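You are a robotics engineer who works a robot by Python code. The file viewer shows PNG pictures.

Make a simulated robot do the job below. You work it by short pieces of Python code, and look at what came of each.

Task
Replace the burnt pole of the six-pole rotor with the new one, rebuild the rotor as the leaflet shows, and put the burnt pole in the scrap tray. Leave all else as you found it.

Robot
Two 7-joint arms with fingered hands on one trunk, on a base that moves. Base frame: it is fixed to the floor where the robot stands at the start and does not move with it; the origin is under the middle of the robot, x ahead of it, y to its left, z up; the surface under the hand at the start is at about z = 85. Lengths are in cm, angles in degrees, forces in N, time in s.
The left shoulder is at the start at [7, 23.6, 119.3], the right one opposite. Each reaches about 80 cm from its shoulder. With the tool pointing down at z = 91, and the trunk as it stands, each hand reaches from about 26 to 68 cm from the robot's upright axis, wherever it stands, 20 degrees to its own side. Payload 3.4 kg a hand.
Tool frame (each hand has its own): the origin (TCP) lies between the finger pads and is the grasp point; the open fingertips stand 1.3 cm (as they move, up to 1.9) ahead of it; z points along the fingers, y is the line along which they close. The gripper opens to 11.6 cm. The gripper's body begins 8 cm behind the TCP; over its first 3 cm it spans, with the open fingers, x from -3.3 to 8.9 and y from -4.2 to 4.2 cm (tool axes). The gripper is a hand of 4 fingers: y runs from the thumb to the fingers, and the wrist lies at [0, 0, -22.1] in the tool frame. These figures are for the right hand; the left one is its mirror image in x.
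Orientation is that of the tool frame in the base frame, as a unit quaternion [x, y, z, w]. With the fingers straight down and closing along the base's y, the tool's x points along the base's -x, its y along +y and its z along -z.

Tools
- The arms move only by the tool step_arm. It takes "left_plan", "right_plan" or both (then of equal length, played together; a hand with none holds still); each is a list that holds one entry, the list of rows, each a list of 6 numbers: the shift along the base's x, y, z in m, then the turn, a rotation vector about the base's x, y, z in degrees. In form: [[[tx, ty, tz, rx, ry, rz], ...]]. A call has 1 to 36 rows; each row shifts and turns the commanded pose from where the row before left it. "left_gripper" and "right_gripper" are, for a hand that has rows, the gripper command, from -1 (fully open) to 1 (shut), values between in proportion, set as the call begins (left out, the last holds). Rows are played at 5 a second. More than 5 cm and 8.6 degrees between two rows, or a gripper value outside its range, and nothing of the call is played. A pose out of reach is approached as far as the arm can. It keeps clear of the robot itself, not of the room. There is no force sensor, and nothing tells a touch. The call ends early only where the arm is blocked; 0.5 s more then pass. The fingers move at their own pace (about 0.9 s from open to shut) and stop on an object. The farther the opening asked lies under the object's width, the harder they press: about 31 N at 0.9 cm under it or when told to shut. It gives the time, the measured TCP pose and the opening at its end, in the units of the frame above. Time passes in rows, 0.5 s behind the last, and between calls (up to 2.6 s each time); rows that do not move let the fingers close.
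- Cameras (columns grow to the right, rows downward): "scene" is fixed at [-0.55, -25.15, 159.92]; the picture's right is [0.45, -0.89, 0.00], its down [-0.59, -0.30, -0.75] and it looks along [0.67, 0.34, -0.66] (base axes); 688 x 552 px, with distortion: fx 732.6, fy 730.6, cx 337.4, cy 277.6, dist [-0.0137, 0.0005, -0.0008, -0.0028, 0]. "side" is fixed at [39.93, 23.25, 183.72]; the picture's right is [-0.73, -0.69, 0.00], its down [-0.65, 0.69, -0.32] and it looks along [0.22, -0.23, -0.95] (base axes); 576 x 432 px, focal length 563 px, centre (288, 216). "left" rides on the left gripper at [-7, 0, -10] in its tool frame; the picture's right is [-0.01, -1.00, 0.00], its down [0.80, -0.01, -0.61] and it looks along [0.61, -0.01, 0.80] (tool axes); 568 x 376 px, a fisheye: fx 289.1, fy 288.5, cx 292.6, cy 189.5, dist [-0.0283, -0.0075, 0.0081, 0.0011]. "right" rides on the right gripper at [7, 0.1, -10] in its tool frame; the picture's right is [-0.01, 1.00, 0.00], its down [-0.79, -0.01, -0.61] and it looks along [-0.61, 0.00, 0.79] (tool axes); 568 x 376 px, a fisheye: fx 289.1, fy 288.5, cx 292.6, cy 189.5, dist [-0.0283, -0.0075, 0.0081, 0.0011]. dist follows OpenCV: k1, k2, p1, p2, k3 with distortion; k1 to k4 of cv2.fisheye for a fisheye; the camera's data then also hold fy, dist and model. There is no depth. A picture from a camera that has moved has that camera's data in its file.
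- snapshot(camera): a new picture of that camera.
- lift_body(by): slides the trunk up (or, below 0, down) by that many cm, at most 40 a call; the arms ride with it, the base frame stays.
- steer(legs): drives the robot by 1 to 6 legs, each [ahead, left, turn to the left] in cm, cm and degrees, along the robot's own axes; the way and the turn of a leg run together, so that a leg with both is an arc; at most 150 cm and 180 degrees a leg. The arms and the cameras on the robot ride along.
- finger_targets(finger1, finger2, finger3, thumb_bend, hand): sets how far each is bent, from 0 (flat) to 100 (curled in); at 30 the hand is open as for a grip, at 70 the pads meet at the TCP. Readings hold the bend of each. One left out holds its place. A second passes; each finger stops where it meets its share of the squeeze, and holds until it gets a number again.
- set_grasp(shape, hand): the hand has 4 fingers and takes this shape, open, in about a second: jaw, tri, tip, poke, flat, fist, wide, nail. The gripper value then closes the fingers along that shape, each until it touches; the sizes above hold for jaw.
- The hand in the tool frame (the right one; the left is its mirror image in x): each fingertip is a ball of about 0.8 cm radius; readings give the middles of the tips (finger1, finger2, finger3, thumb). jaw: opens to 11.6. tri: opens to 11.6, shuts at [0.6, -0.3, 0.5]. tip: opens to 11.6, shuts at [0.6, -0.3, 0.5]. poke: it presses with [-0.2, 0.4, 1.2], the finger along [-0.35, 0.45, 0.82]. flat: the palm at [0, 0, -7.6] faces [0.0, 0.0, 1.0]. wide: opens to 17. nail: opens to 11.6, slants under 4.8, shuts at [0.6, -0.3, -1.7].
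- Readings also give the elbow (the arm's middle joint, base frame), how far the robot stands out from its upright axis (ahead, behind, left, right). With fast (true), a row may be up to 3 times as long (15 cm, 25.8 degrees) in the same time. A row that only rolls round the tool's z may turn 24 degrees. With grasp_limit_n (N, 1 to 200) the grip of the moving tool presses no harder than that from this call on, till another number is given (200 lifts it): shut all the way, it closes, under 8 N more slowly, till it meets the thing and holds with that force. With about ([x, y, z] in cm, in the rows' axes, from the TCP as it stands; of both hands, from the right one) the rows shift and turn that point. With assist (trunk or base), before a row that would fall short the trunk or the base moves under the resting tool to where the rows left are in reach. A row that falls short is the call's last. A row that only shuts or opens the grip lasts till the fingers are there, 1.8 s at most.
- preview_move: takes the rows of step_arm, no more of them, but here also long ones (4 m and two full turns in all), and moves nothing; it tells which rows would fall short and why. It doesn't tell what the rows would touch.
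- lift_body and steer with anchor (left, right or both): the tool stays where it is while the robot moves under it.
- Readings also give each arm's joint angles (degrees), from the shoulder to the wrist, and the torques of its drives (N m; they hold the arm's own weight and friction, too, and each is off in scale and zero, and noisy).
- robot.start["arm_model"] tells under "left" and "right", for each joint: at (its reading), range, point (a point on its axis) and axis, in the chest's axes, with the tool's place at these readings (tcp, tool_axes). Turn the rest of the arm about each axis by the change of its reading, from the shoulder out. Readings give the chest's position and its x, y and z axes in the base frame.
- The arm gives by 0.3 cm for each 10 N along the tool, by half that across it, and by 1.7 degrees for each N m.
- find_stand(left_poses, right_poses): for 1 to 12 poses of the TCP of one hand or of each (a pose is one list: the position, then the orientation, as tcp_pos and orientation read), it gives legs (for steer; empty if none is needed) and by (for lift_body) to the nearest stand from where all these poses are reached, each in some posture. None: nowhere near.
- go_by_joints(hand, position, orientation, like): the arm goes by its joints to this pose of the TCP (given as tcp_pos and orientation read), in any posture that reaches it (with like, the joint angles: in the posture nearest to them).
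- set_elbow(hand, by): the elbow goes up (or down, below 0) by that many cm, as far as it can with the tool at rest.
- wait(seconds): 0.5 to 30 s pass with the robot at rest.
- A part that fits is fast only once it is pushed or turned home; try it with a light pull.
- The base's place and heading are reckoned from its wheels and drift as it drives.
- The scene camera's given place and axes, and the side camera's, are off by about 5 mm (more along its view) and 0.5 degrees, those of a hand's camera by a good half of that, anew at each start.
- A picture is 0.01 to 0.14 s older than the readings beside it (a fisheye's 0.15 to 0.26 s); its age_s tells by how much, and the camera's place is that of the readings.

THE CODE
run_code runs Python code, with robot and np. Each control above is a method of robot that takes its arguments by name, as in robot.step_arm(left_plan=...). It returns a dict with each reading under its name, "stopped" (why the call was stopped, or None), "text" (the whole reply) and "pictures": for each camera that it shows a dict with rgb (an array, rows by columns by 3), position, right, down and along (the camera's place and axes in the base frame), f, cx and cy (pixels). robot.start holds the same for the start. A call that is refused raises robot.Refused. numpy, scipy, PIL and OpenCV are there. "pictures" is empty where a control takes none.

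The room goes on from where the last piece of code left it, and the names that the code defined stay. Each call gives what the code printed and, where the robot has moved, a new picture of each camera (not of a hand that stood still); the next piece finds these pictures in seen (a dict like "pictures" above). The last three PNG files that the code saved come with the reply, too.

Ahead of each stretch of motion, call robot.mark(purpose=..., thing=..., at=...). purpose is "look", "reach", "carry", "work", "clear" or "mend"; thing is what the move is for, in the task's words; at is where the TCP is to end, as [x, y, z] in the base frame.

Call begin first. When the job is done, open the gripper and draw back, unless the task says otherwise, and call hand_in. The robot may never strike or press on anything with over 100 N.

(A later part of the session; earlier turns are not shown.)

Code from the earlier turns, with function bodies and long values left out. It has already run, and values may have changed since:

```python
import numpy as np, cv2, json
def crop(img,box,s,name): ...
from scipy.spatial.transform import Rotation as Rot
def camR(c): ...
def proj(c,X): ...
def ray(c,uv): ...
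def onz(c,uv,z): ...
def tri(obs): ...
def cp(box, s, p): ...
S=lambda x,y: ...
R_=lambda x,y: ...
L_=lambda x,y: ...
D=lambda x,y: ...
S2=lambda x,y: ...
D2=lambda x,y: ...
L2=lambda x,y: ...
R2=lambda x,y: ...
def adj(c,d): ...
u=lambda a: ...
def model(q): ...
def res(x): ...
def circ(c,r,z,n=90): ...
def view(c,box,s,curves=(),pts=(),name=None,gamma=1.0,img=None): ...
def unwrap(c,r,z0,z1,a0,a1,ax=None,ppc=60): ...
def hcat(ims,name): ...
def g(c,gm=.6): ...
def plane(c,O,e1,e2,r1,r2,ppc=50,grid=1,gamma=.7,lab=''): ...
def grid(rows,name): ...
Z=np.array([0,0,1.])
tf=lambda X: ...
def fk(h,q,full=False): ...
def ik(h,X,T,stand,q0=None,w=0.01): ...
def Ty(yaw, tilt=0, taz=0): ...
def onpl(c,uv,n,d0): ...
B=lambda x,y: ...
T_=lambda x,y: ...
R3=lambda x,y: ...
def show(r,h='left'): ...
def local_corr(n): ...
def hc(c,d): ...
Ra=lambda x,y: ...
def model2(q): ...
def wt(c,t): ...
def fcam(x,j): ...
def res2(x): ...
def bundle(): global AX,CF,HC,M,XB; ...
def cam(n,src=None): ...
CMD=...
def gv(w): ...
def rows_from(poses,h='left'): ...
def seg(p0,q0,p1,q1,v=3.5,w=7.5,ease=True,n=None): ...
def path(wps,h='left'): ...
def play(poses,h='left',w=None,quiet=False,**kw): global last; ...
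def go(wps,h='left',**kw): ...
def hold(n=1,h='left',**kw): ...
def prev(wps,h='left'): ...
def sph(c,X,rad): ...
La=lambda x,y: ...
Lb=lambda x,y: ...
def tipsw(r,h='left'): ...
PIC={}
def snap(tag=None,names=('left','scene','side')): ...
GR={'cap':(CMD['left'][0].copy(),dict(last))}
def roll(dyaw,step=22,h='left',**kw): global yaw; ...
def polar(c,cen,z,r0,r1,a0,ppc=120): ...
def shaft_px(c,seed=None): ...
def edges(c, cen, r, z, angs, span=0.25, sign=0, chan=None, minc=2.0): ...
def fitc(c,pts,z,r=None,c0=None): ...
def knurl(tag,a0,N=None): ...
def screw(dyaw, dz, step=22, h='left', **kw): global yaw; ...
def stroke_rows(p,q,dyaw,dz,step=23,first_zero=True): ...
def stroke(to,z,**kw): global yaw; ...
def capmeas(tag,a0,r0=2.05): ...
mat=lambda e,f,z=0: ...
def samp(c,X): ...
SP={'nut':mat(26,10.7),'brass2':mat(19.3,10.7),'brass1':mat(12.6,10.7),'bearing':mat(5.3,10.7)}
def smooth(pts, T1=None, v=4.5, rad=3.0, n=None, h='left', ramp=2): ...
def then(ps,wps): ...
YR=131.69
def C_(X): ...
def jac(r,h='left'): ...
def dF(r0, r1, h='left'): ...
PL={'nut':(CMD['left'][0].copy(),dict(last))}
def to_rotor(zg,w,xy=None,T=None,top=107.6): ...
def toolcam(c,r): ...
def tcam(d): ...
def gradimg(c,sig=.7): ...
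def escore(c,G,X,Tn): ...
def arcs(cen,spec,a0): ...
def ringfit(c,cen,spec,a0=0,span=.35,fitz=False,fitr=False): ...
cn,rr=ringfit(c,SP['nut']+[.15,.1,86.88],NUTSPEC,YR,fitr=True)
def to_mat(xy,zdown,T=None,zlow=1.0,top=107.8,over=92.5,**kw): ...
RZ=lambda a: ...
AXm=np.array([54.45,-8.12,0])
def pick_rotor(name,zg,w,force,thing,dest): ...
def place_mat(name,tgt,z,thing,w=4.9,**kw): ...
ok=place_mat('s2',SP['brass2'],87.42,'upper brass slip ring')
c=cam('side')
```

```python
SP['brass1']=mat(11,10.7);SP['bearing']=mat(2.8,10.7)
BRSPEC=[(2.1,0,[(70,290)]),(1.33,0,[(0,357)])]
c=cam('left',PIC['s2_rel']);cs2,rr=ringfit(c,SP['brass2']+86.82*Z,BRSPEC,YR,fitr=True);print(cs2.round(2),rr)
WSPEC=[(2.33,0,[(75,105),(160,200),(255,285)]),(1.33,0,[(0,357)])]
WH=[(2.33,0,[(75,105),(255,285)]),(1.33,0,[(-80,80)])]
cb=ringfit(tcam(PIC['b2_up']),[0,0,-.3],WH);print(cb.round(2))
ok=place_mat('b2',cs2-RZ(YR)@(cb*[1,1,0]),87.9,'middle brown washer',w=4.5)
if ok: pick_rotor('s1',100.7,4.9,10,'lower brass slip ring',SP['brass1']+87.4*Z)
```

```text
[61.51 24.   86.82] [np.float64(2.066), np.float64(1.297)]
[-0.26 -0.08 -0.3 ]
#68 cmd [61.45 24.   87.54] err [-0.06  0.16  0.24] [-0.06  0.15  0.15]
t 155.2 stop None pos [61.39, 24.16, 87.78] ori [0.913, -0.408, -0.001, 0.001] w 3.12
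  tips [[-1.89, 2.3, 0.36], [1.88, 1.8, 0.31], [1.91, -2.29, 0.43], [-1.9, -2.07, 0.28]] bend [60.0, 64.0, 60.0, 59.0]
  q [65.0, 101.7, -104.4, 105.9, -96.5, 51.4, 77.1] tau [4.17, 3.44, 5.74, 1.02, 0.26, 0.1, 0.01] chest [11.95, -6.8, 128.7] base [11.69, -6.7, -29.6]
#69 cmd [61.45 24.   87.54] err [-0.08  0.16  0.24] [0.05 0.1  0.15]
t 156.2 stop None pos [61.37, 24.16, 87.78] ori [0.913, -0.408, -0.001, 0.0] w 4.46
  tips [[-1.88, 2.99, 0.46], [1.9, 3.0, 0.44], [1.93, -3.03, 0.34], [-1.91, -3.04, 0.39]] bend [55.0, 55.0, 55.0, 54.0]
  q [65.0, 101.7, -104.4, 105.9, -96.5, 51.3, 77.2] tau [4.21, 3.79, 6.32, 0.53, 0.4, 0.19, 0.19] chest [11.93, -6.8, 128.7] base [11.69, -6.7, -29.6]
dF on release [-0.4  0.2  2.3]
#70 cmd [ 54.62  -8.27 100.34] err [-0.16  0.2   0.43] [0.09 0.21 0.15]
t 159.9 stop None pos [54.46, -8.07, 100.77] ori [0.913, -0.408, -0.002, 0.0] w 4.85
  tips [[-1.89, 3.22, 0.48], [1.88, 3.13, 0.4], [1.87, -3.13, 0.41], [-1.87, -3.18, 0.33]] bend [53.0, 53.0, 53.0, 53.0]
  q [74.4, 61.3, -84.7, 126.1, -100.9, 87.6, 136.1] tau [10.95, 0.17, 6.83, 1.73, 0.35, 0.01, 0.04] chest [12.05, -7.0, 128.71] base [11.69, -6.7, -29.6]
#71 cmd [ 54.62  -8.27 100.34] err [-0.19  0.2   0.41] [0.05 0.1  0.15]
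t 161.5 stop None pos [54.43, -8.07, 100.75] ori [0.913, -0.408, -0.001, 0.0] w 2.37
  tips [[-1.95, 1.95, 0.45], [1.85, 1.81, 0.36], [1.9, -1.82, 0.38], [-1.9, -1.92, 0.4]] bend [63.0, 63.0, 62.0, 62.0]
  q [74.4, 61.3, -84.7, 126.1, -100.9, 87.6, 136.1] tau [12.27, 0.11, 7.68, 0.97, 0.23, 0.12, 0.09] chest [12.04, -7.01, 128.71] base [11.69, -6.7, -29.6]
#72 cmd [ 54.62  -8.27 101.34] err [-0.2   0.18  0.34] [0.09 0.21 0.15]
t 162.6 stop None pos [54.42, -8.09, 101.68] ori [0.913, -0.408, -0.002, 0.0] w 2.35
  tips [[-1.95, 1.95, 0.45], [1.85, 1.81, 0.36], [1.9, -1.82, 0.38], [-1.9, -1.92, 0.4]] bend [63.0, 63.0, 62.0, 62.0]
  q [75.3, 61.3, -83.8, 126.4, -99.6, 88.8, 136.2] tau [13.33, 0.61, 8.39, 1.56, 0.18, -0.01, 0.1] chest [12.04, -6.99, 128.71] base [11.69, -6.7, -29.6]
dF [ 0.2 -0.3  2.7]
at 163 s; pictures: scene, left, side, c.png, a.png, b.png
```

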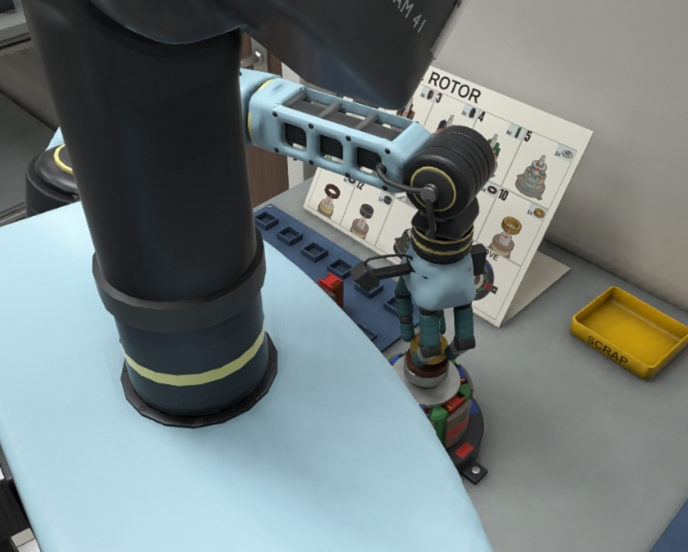

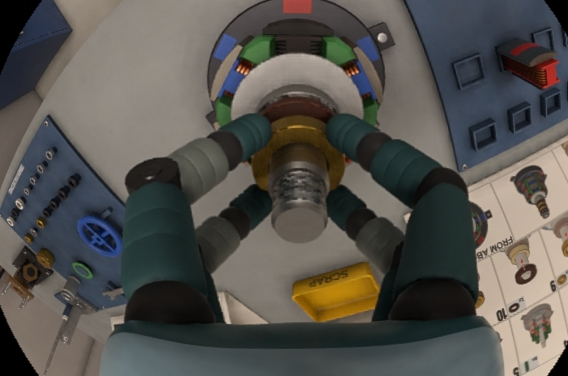

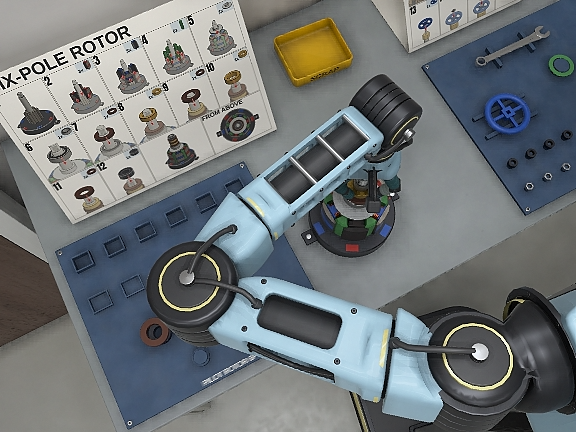

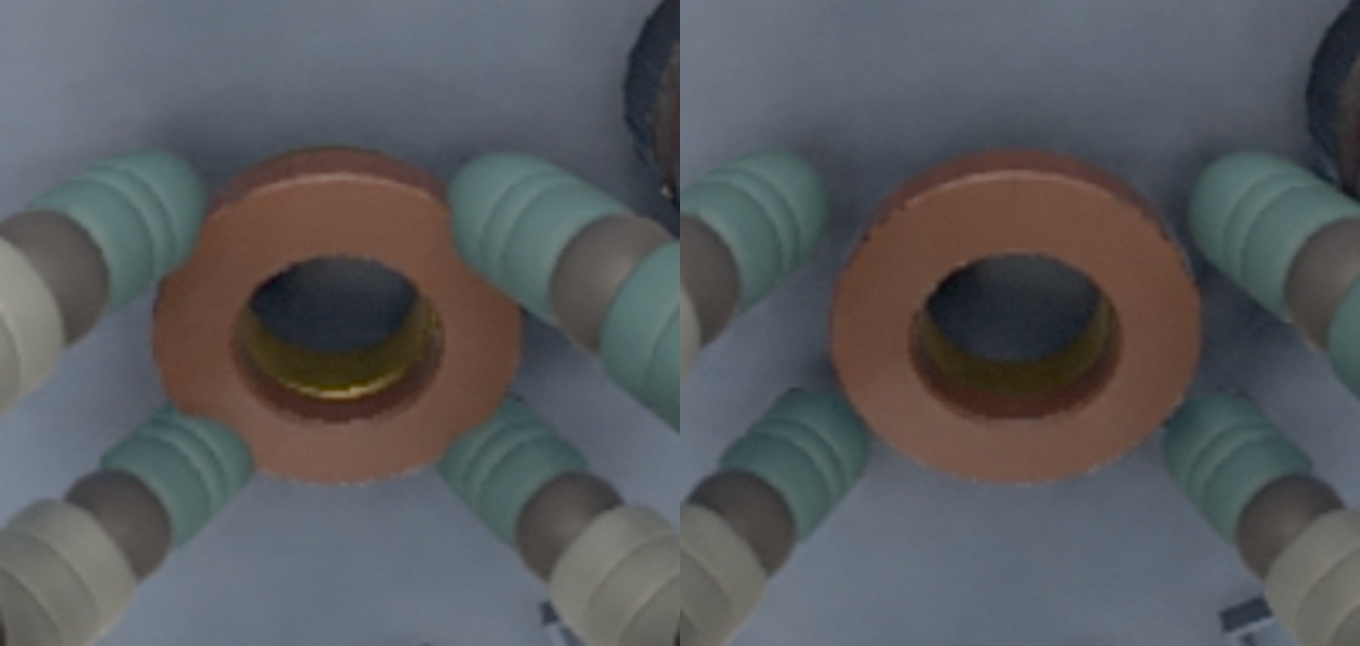

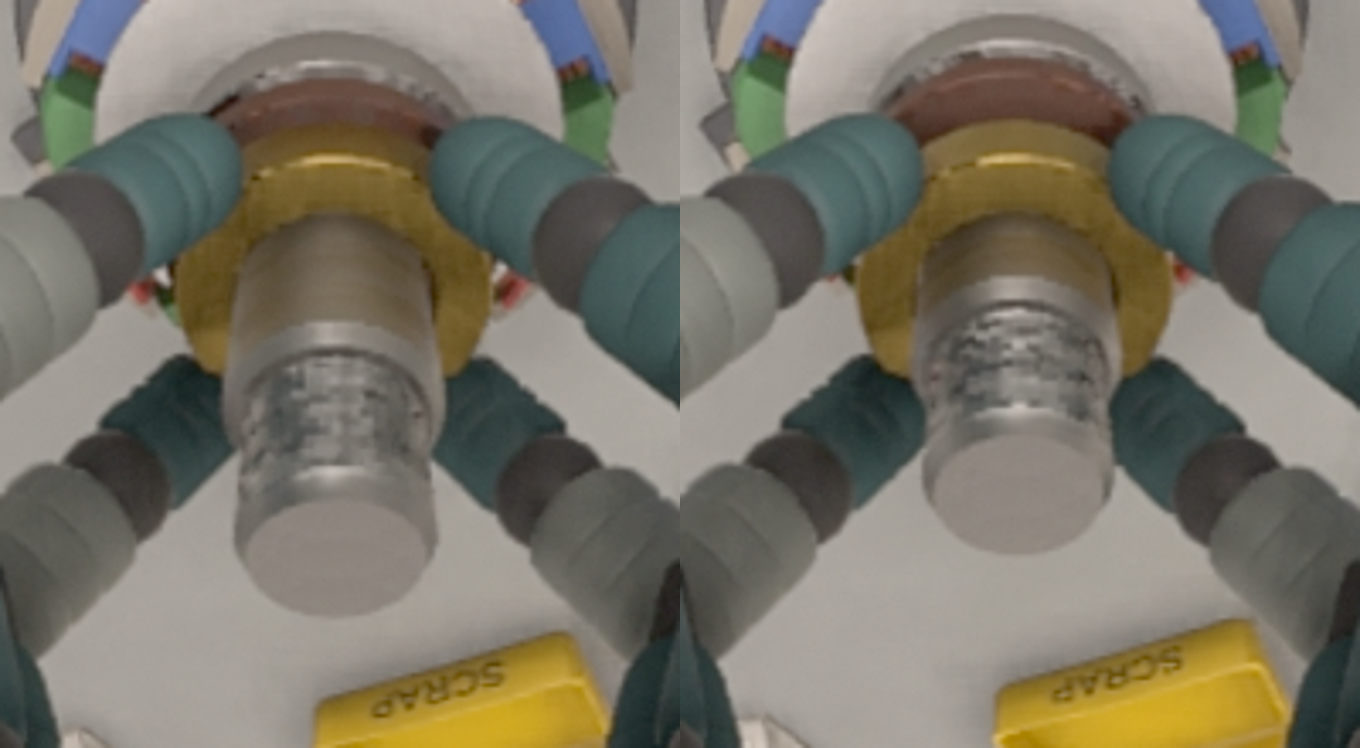

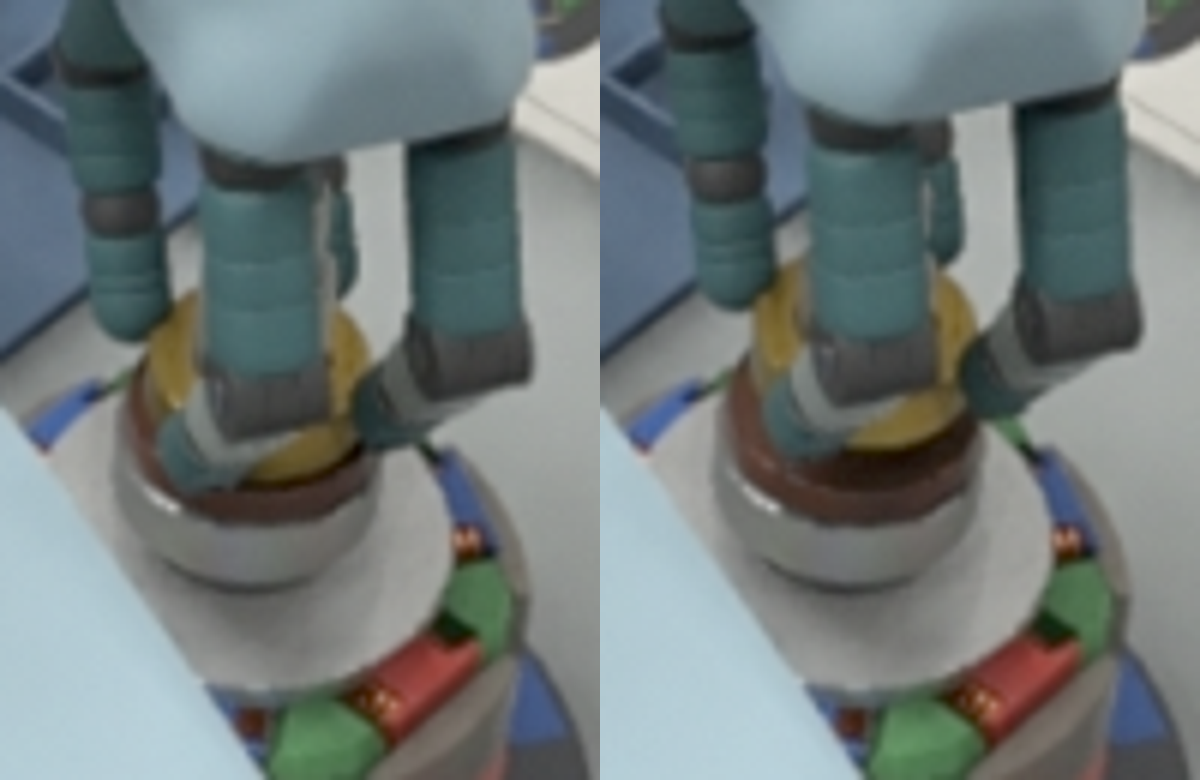

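```python
ok=place_mat('s1',SP['brass1'],87.42,'lower brass slip ring',w=4.3)
if ok: pick_rotor('b1',99.75,5.0,6,'lowest brown washer',SP['brass1']+88.4*Z)
```

```text
#73 cmd [58.99 15.8  87.06] err [-0.03  0.29  0.43] [0.05 0.1  0.15]
t 166.2 stop None pos [58.96, 16.09, 87.49] ori [0.913, -0.408, -0.001, 0.0] w 2.45
  tips [[-1.89, 1.83, 0.38], [1.85, 1.81, 0.36], [1.9, -1.82, 0.38], [-1.85, -1.78, 0.25]] bend [63.0, 64.0, 63.0, 62.0]
  q [55.5, 96.4, -94.5, 116.9, -106.2, 54.1, 97.0] tau [5.5, 3.67, 6.59, 1.59, 0.24, 0.16, 0.12] chest [11.97, -6.79, 128.18] base [11.69, -6.7, -29.6]
#74 cmd [58.99 15.8  87.06] err [-0.03  0.28  0.48] [0.05 0.1  0.15]
t 167.3 stop None pos [58.96, 16.08, 87.54] ori [0.913, -0.408, -0.001, 0.0] w 4.44
  tips [[-1.9, 3.02, 0.44], [1.9, 2.89, 0.37], [1.83, -2.96, 0.43], [-1.81, -3.01, 0.36]] bend [55.0, 55.0, 55.0, 54.0]
  q [55.5, 96.4, -94.4, 116.9, -106.2, 54.2, 97.0] tau [5.72, 3.57, 6.05, 1.64, 0.32, 0.09, 0.05] chest [11.96, -6.8, 128.18] base [11.69, -6.7, -29.6]
dF on release [-0.1 -0.3 -1. ]
#75 cmd [54.62 -8.27 99.39] err [-0.2   0.07  0.38] [0.09 0.21 0.15]
t 170.7 stop None pos [54.42, -8.2, 99.77] ori [0.913, -0.408, -0.002, 0.0] w 4.99
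  tips [[-1.94, 3.29, 0.4], [1.93, 3.33, 0.42], [1.91, -3.32, 0.41], [-1.75, -3.21, 0.4]] bend [53.0, 53.0, 53.0, 52.0]
  q [69.1, 60.9, -79.6, 126.1, -102.7, 89.4, 135.7] tau [11.88, 0.91, 7.31, 2.83, 0.32, 0.09, 0.14] chest [11.93, -6.94, 127.98] base [11.69, -6.7, -29.6]
#76 cmd [54.62 -8.27 99.39] err [-0.21  0.18  0.32] [0.05 0.1  0.15]
t 172.2 stop None pos [54.41, -8.09, 99.71] ori [0.913, -0.408, -0.001, 0.0] w 3.12
  tips [[-1.92, 2.26, 0.53], [1.94, 2.18, 0.41], [1.91, -2.33, 0.44], [-1.78, -2.41, 0.38]] bend [60.0, 60.0, 60.0, 59.0]
  q [69.2, 60.9, -79.6, 126.1, -102.6, 89.5, 135.7] tau [11.43, 0.59, 6.66, 2.11, 0.41, 0.07, 0.07] chest [11.91, -6.94, 127.98] base [11.69, -6.7, -29.6]
#77 cmd [ 54.62  -8.27 100.39] err [-0.22  0.1   0.34] [0.05 0.1  0.15]
t 173.3 stop None pos [54.4, -8.17, 100.73] ori [0.913, -0.408, -0.001, 0.0] w 2.56
  tips [[-1.89, 1.82, 0.42], [1.85, 1.8, 0.3], [1.84, -1.76, 0.41], [-1.83, -2.07, 0.38]] bend [63.0, 64.0, 63.0, 61.0]
  q [70.1, 61.0, -78.7, 126.4, -101.3, 90.7, 135.8] tau [12.03, 0.74, 7.55, 1.49, 0.39, 0.1, 0.07] chest [11.92, -6.93, 127.98] base [11.69, -6.7, -29.6]
dF [0.5 0.1 2.1]
at 173 s; pictures: scene, left, side, c.png, a.png, b.png
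```

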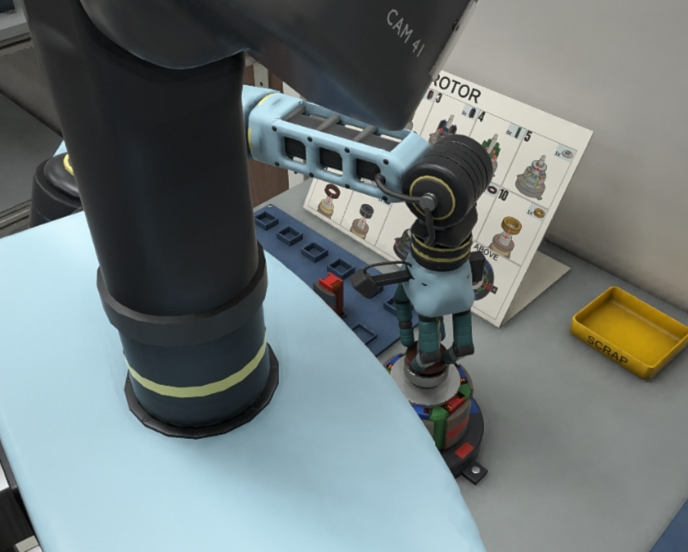

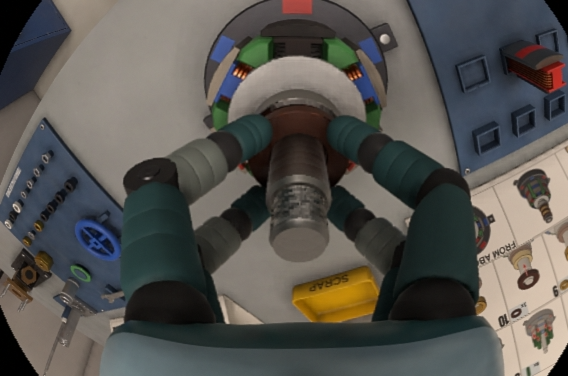

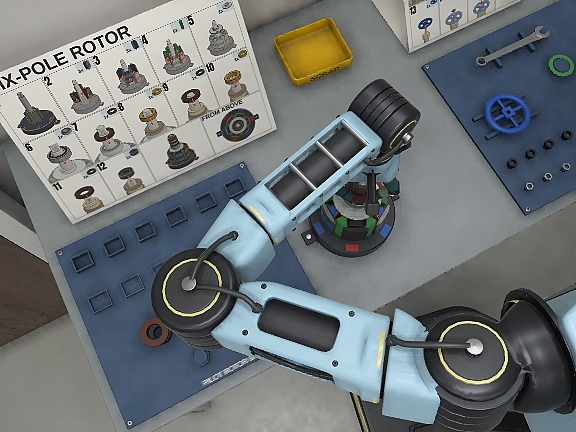

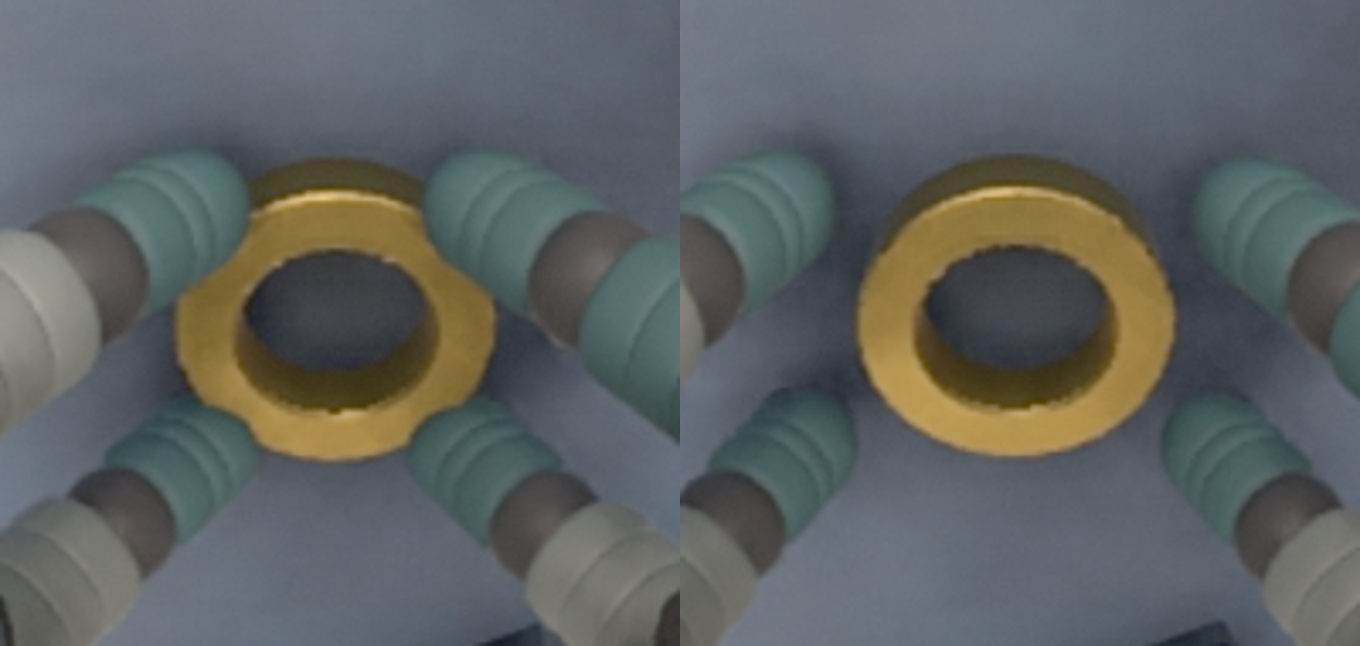

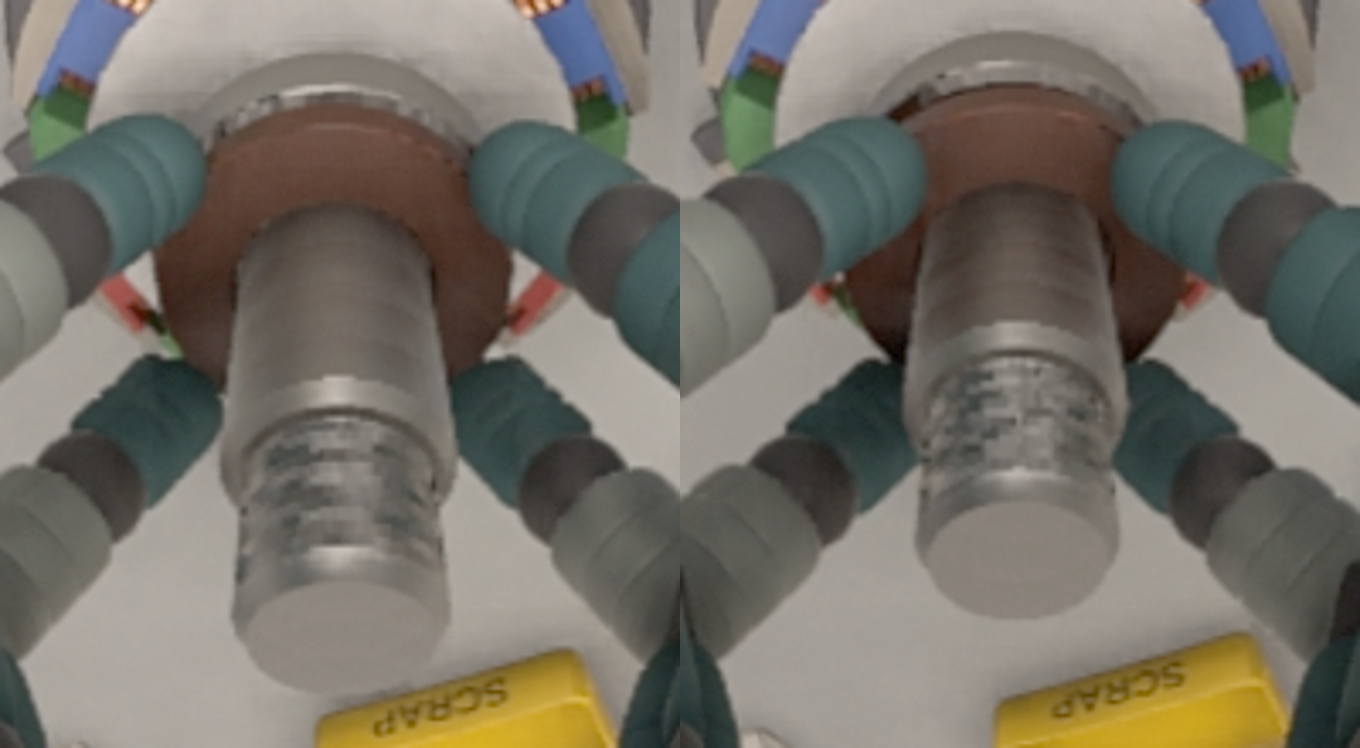

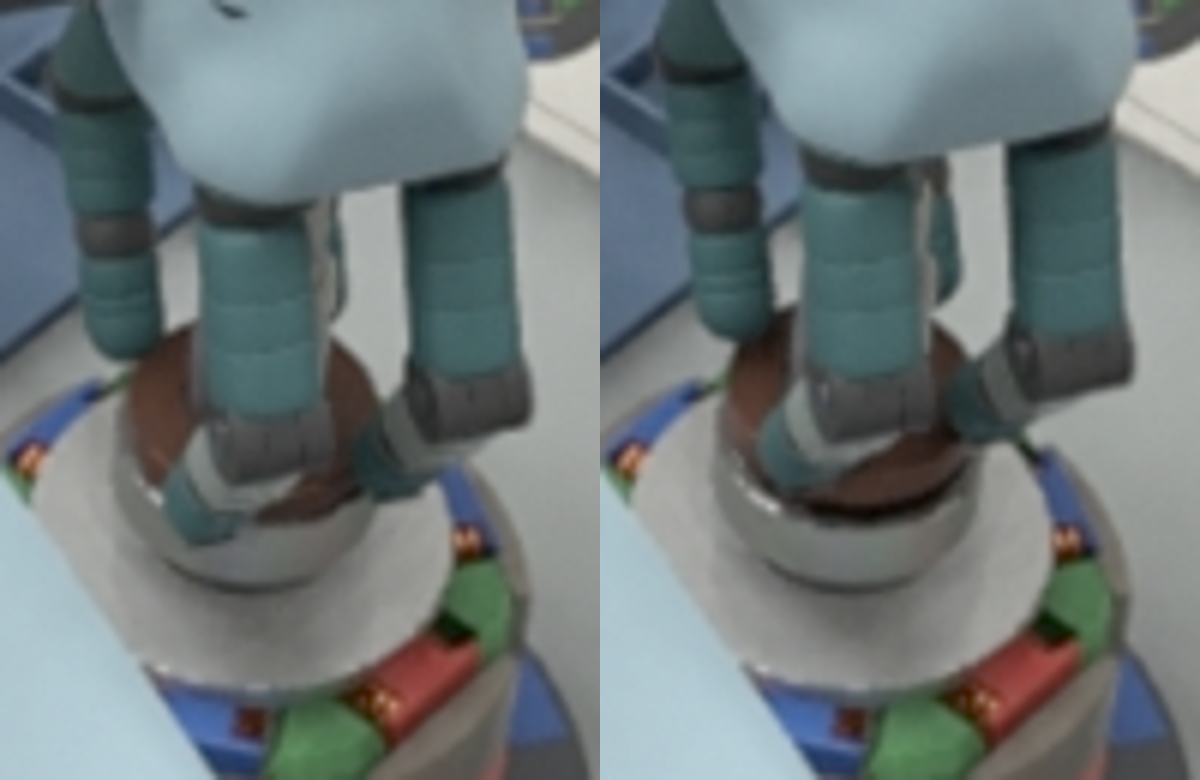

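```python
c=cam('left',PIC['s1_rel']);cs1,rr=ringfit(c,SP['brass1']+86.82*Z,BRSPEC,YR,fitr=True);print(cs1.round(2),rr)
r=to_mat(cs1,89.6,zlow=.8)
d=snap('b1_over',('left',));ct=tcam(d)
WSPEC=[(2.33,0,[(75,105),(165,195),(255,285)]),(1.33,0,[(0,357)])]
cb=ringfit(ct,[0,0,-1.3],WSPEC,fitz=True);print(cb.round(2))
view(ct,(220,80,380,230),6,[circ(cb,2.33,cb[2]),circ(cb,1.33,cb[2])],name='a.png',gamma=.6)
```

```text
[59.09 15.82 86.82] [np.float64(2.08), np.float64(1.311)]
#78 cmd [59.26 15.67 89.24] err [-0.02  0.23  0.44] [0.05 0.1  0.15]
t 176.7 stop None pos [59.24, 15.9, 89.68] ori [0.913, -0.408, -0.001, 0.0] w 0.03
  tips [[-1.88, 0.46, 0.57], [1.93, 0.61, 0.52], [1.93, -0.5, 0.5], [-1.81, -0.63, 0.52]] bend [71.0, 71.0, 71.0, 70.0]
  q [52.4, 99.0, -87.7, 119.5, -103.6, 57.1, 96.0] tau [5.12, 3.76, 5.88, 1.44, 0.26, 0.08, 0.21] chest [12.06, -6.79, 128.04] base [11.69, -6.7, -29.6]
[-0.6   0.4  -1.67]
at 177 s; pictures: scene, left, side, a.png
```

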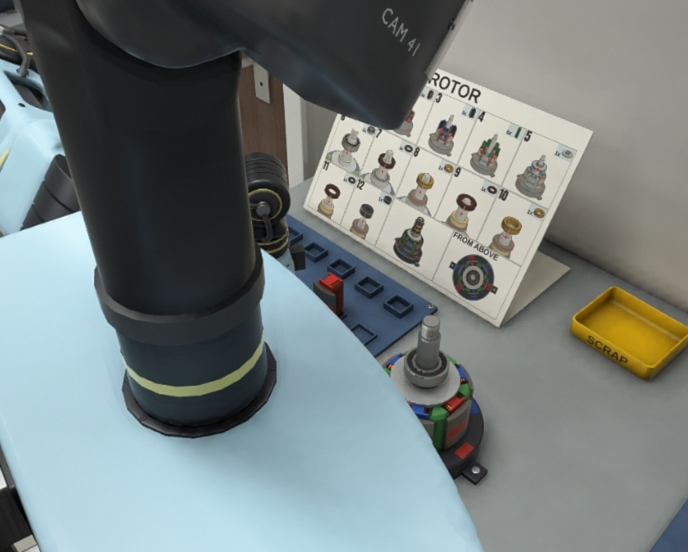

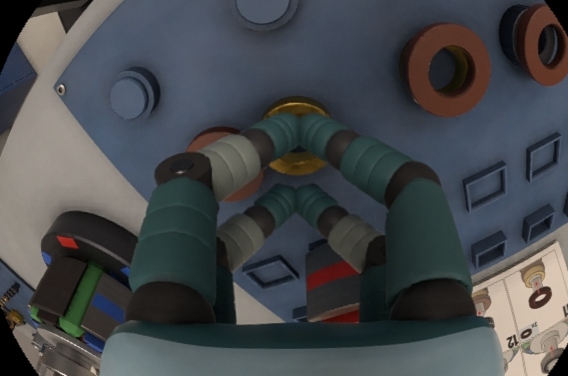

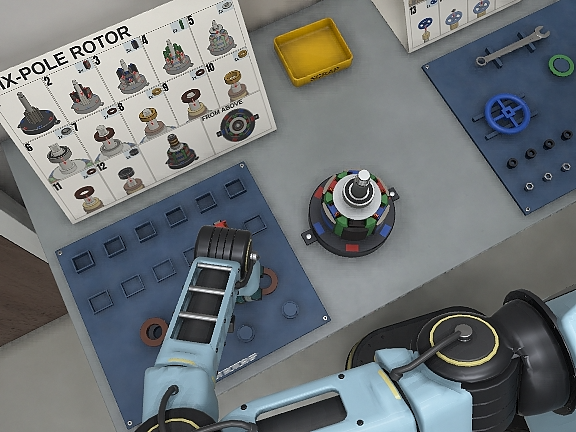

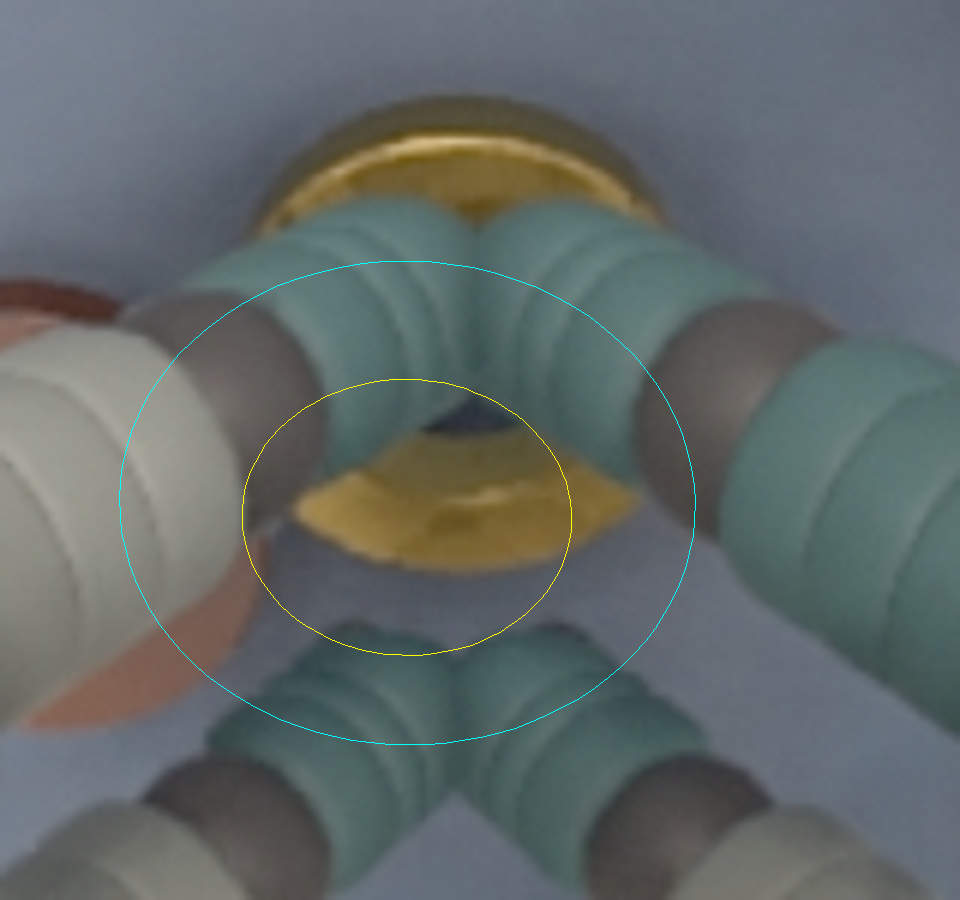

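```python
SP['bearing']=np.array([44.,-23,0]);SP['plate']=np.array([55.,-26,0])
pick_rotor('be',98.45,5.4,18,'bearing',SP['bearing']+87.3*Z)
```

```text
#79 cmd [54.62 -8.27 98.09] err [-0.17  0.15  0.46] [0.09 0.21 0.15]
t 180.2 stop None pos [54.45, -8.12, 98.55] ori [0.913, -0.408, -0.002, 0.0] w 5.4
  tips [[-1.91, 3.52, 0.4], [1.91, 3.48, 0.33], [1.85, -3.5, 0.52], [-1.97, -3.5, 0.48]] bend [52.0, 51.0, 51.0, 51.0]
  q [67.0, 60.6, -80.2, 125.2, -105.0, 88.0, 135.3] tau [11.95, 1.16, 7.14, 2.9, 0.27, 0.03, 0.12] chest [11.92, -6.98, 128.34] base [11.69, -6.7, -29.6]
#80 cmd [54.62 -8.27 98.09] err [-0.17  0.16  0.43] [0.05 0.1  0.15]
t 181.7 stop None pos [54.45, -8.11, 98.52] ori [0.913, -0.408, -0.001, 0.0] w 3.43
  tips [[-1.86, 2.65, 0.52], [1.93, 2.49, 0.3], [1.89, -2.41, 0.56], [-1.91, -2.37, 0.47]] bend [58.0, 59.0, 59.0, 58.0]
  q [66.9, 60.6, -80.2, 125.2, -105.1, 87.9, 135.3] tau [11.86, 1.16, 7.06, 2.74, 0.38, 0.08, 0.09] chest [11.93, -6.97, 128.34] base [11.69, -6.7, -29.6]
#81 cmd [54.62 -8.27 99.09] err [-0.09  0.12  0.23] [0.09 0.21 0.15]
t 182.9 stop None pos [54.53, -8.15, 99.32] ori [0.913, -0.408, -0.002, 0.0] w 3.38
  tips [[-1.87, 2.54, 0.39], [1.93, 2.49, 0.3], [1.91, -2.44, 0.39], [-1.91, -2.37, 0.47]] bend [58.0, 59.0, 59.0, 58.0]
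  q [67.8, 60.7, -79.3, 125.4, -103.7, 89.1, 135.2] tau [13.83, 0.75, 8.85, 1.57, -0.26, -0.18, 0.08] chest [11.78, -6.96, 128.28] base [11.68, -6.7, -29.6]
dF [ 2.9 -1.6  3.1]
at 183 s; pictures: scene, left, side, a.png, b.png
```

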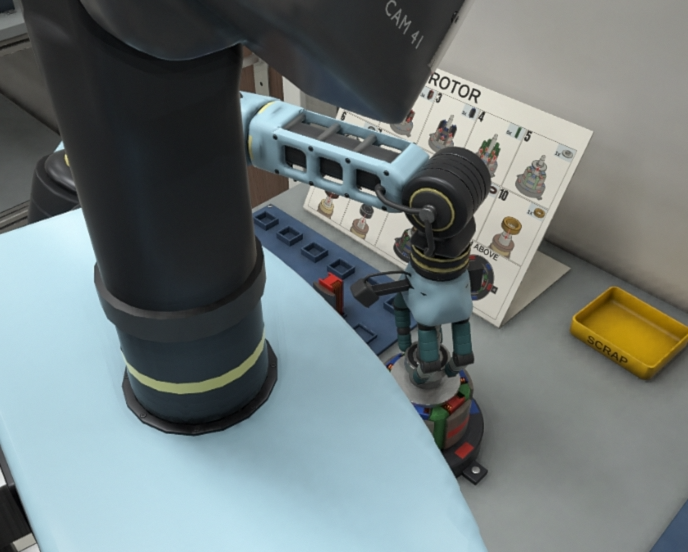

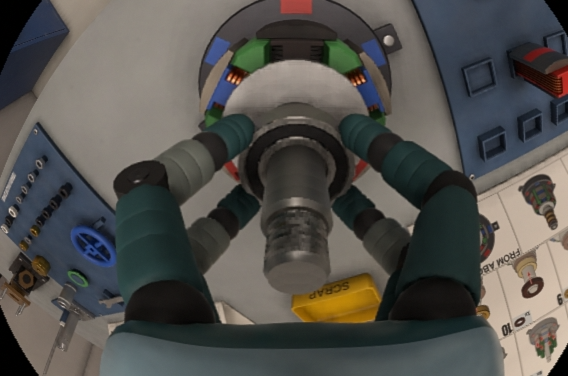

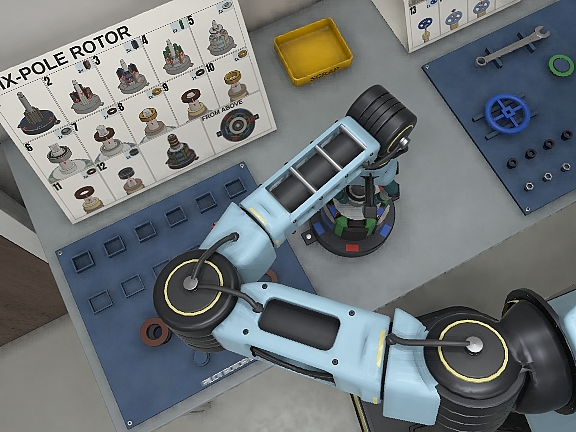

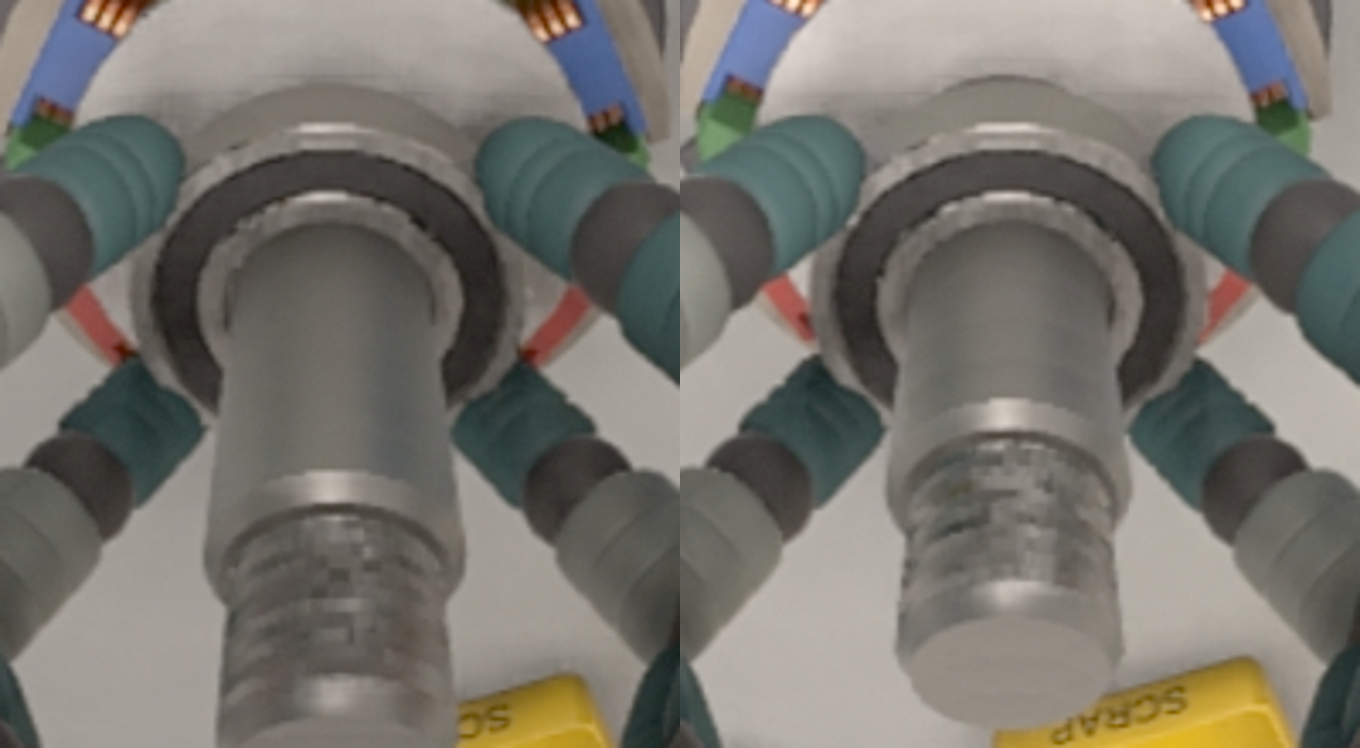

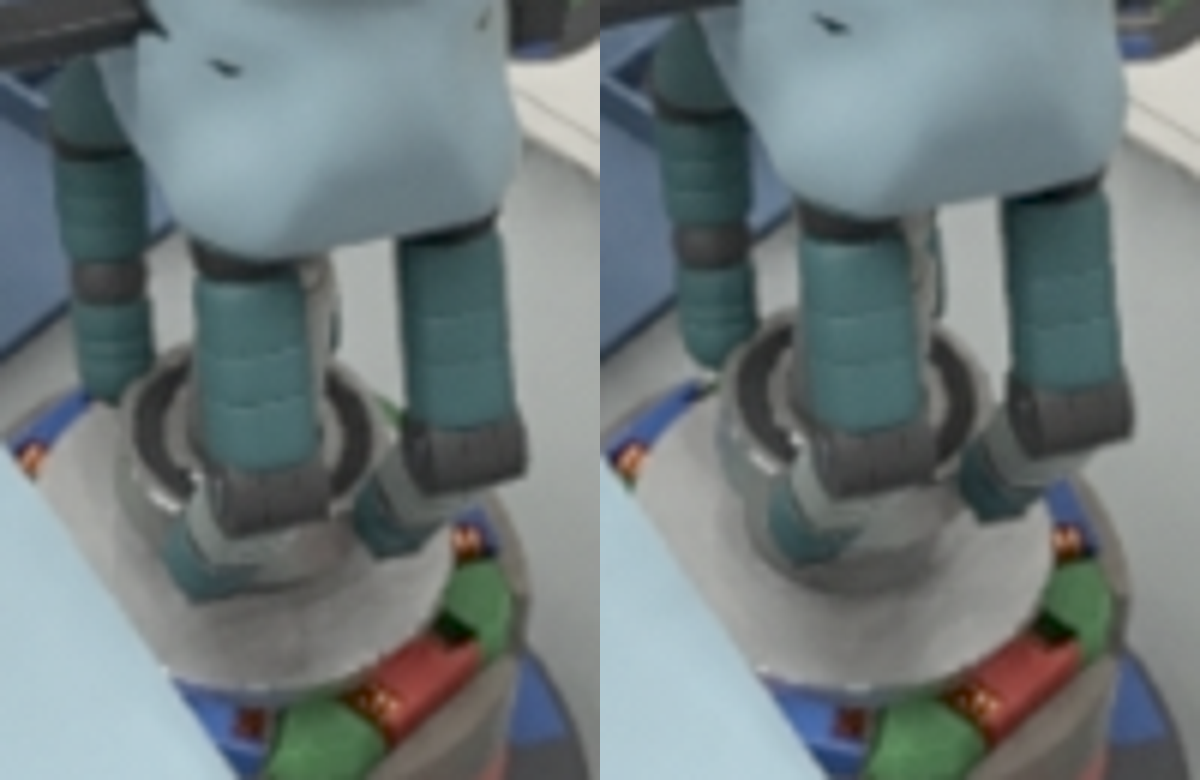

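```python
prev([(C_(SP['bearing']+100*Z),),(C_(SP['bearing']+87.3*Z),),(C_(SP['plate']+87.3*Z),)])
r=to_mat(SP['bearing'],87.75,zlow=.8);r0=r
for z in(87.4,87.25,87.1):
    r=go([(C_(SP['bearing']+z*Z),None,dict(n=1))]);f=dF(r0,r);print(f)
    if f[2]<-3: break
d=snap('be_down')
hcat([view(cam('left',d),(200,70,400,260),3.4,gamma=.6),view(cam('scene',d),(480,400,640,552),4,gamma=.7)],'a.png')
```

```text
every row is in reach
left fingertips at the last pose, as now bent (base frame): [[52.0, -26.2, 86.9], [54.5, -29.1, 86.9], [58.2, -25.8, 86.9], [55.7, -23.0, 86.9]]
#82 cmd [ 44.17 -23.15  87.39] err [-0.11  0.19  0.41] [0.05 0.1  0.15]
t 186.7 stop None pos [44.06, -22.96, 87.8] ori [0.913, -0.408, -0.001, 0.0] w 3.41
  tips [[-1.87, 2.54, 0.39], [1.8, 2.37, 0.41], [1.93, -2.36, 0.48], [-1.91, -2.37, 0.47]] bend [58.0, 59.0, 59.0, 58.0]
  q [60.5, 22.5, -92.9, 103.0, -120.0, 82.8, 154.5] tau [13.93, -0.71, 7.39, 4.11, 0.35, 0.09, 0.15] chest [11.96, -6.99, 128.33] base [11.69, -6.7, -29.6]
#83 cmd [ 44.17 -23.15  87.04] err [-0.03  0.07  0.35] [0.05 0.1  0.15]
t 187.6 stop None pos [44.14, -23.08, 87.39] ori [0.913, -0.408, -0.001, 0.0] w 3.42
  tips [[-1.87, 2.54, 0.39], [1.8, 2.37, 0.41], [1.93, -2.36, 0.48], [-1.91, -2.37, 0.47]] bend [58.0, 59.0, 59.0, 58.0]
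  q [60.2, 22.4, -93.1, 102.6, -120.2, 82.5, 154.3] tau [13.8, -1.84, 7.31, 4.25, 0.35, 0.15, 0.11] chest [11.96, -6.99, 128.33] base [11.69, -6.7, -29.6]
[-0.7  0.1  0.7]
#84 cmd [ 44.17 -23.15  86.89] err [-0.04  0.13  0.4 ] [0.05 0.1  0.15]
t 188.4 stop None pos [44.13, -23.02, 87.29] ori [0.913, -0.408, -0.001, 0.0] w 3.41
  tips [[-1.87, 2.54, 0.39], [1.8, 2.37, 0.41], [1.96, -2.39, 0.41], [-1.91, -2.37, 0.47]] bend [59.0, 59.0, 59.0, 58.0]
  q [60.1, 22.3, -93.2, 102.3, -120.4, 82.3, 154.2] tau [14.11, -1.56, 7.47, 4.45, 0.32, -0.02, 0.1] chest [11.96, -6.99, 128.33] base [11.69, -6.7, -29.6]
[-0.6 -0.6  0.7]
#85 cmd [ 44.17 -23.15  86.74] err [-0.02  0.04  0.33] [0.05 0.1  0.15]
t 189.3 stop None pos [44.15, -23.11, 87.07] ori [0.913, -0.408, -0.001, 0.0] w 3.41
  tips [[-1.87, 2.54, 0.39], [1.8, 2.37, 0.41], [1.96, -2.39, 0.41], [-1.91, -2.37, 0.47]] bend [59.0, 59.0, 59.0, 58.0]
  q [59.9, 22.2, -93.3, 102.0, -120.5, 82.1, 154.1] tau [13.62, -1.46, 7.52, 4.07, 0.39, 0.05, 0.11] chest [11.96, -6.99, 128.33] base [11.69, -6.7, -29.6]
[-0.6 -0.3  0.2]
at 189 s; pictures: scene, left, side, a.png
```

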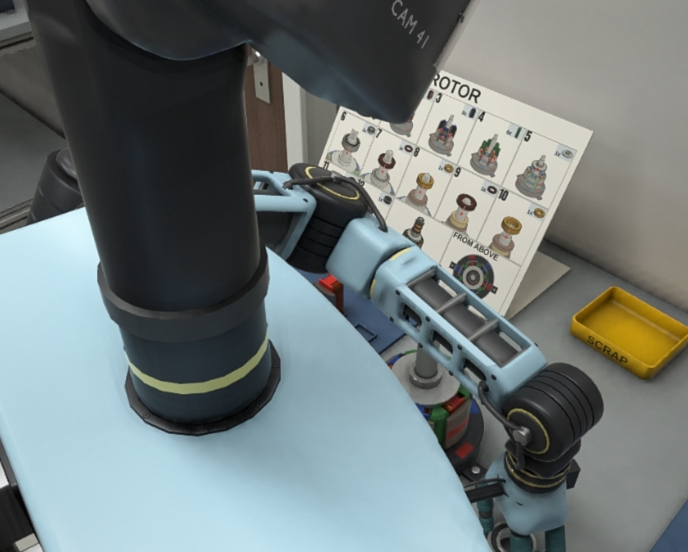

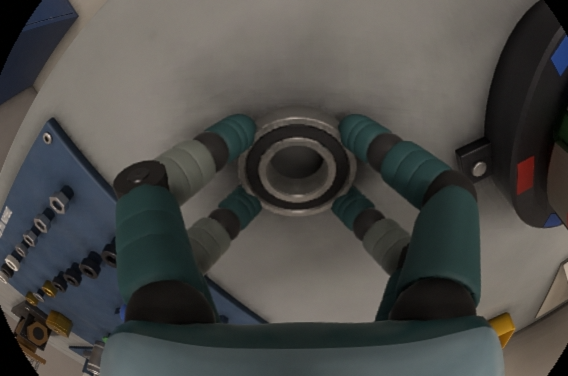

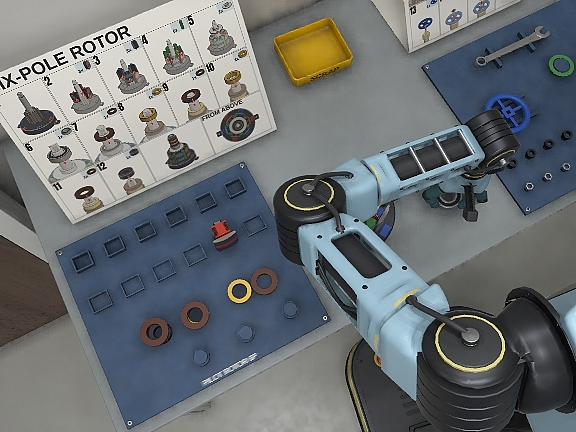

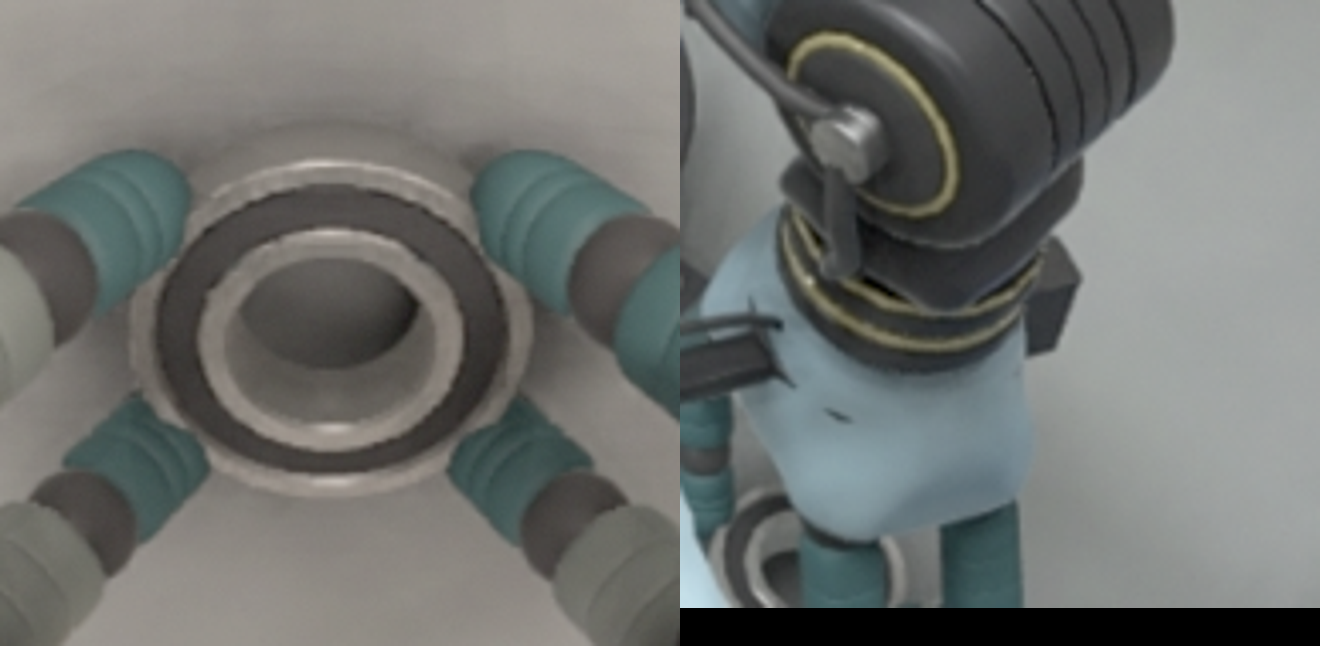

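```python
def armgap(r):
    e=np.array(r['left_elbow']);w=np.array(r['left_tcp_pos'])-22.1*Rot.from_quat(r['left_orientation']).as_matrix()[:,2];S_=AXm+104.6*Z
    t=np.clip(np.dot(S_-e,w-e)/np.dot(w-e,w-e),0,1);return np.linalg.norm(e+t*(w-e)-S_).round(1),e,w.round(1)
print(armgap(last))
for z in(86.9,86.75,86.6):
    r=go([(C_(SP['bearing']+z*Z),None,dict(n=1))]);f=dF(r0,r);print(f)
    if f[2]<-2.5: break
d=snap('be_down2')
hcat([view(cam('left',x),(200,70,400,260),3.4,gamma=.6) for x in(PIC['be_down'],d)],'a.png')
```

```text
(np.float64(9.5), array([ 53.09,   5.73, 115.15]), array([ 44.2, -23.1, 109.2]))
#86 cmd [ 44.17 -23.15  86.54] err [-0.17 -0.06  0.43] [0.15 0.06 0.15]
t 190.1 stop None pos [44.0, -23.21, 86.97] ori [0.913, -0.408, -0.001, -0.001] w 3.41
  tips [[-1.87, 2.54, 0.39], [1.8, 2.37, 0.41], [1.96, -2.39, 0.41], [-1.91, -2.37, 0.47]] bend [59.0, 59.0, 59.0, 58.0]
  q [59.8, 22.0, -93.4, 101.7, -120.7, 81.9, 154.1] tau [13.26, -1.28, 7.75, 4.37, 0.35, 0.09, 0.02] chest [11.96, -6.99, 128.33] base [11.69, -6.7, -29.6]
[-0.6 -0.1  0.4]
#87 cmd [ 44.17 -23.15  86.39] err [-0.08  0.06  0.33] [0.15 0.06 0.15]
t 191.0 stop None pos [44.09, -23.09, 86.72] ori [0.913, -0.408, -0.001, -0.001] w 3.41
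  tips [[-1.87, 2.54, 0.39], [1.8, 2.37, 0.41], [1.96, -2.39, 0.41], [-1.91, -2.37, 0.47]] bend [59.0, 59.0, 59.0, 58.0]
  q [59.7, 22.0, -93.4, 101.5, -120.7, 81.8, 154.1] tau [14.45, -1.48, 7.39, 4.19, 0.36, 0.06, 0.04] chest [11.96, -6.99, 128.33] base [11.69, -6.7, -29.6]
[-0.3 -0.2  1. ]
#88 cmd [ 44.17 -23.15  86.24] err [-0.2  -0.1   0.35] [0.15 0.06 0.15]
t 191.8 stop None pos [43.97, -23.25, 86.59] ori [0.913, -0.408, -0.001, -0.001] w 3.41
  tips [[-1.87, 2.54, 0.39], [1.8, 2.37, 0.41], [1.96, -2.39, 0.41], [-1.91, -2.37, 0.47]] bend [59.0, 59.0, 59.0, 58.0]
  q [59.6, 21.9, -93.6, 101.2, -120.9, 81.6, 154.0] tau [13.47, -1.7, 7.63, 4.07, 0.35, 0.1, 0.07] chest [11.96, -6.99, 128.33] base [11.69, -6.7, -29.6]
[-0.7 -0.2  0.4]
at 192 s; pictures: scene, left, side, a.png
```

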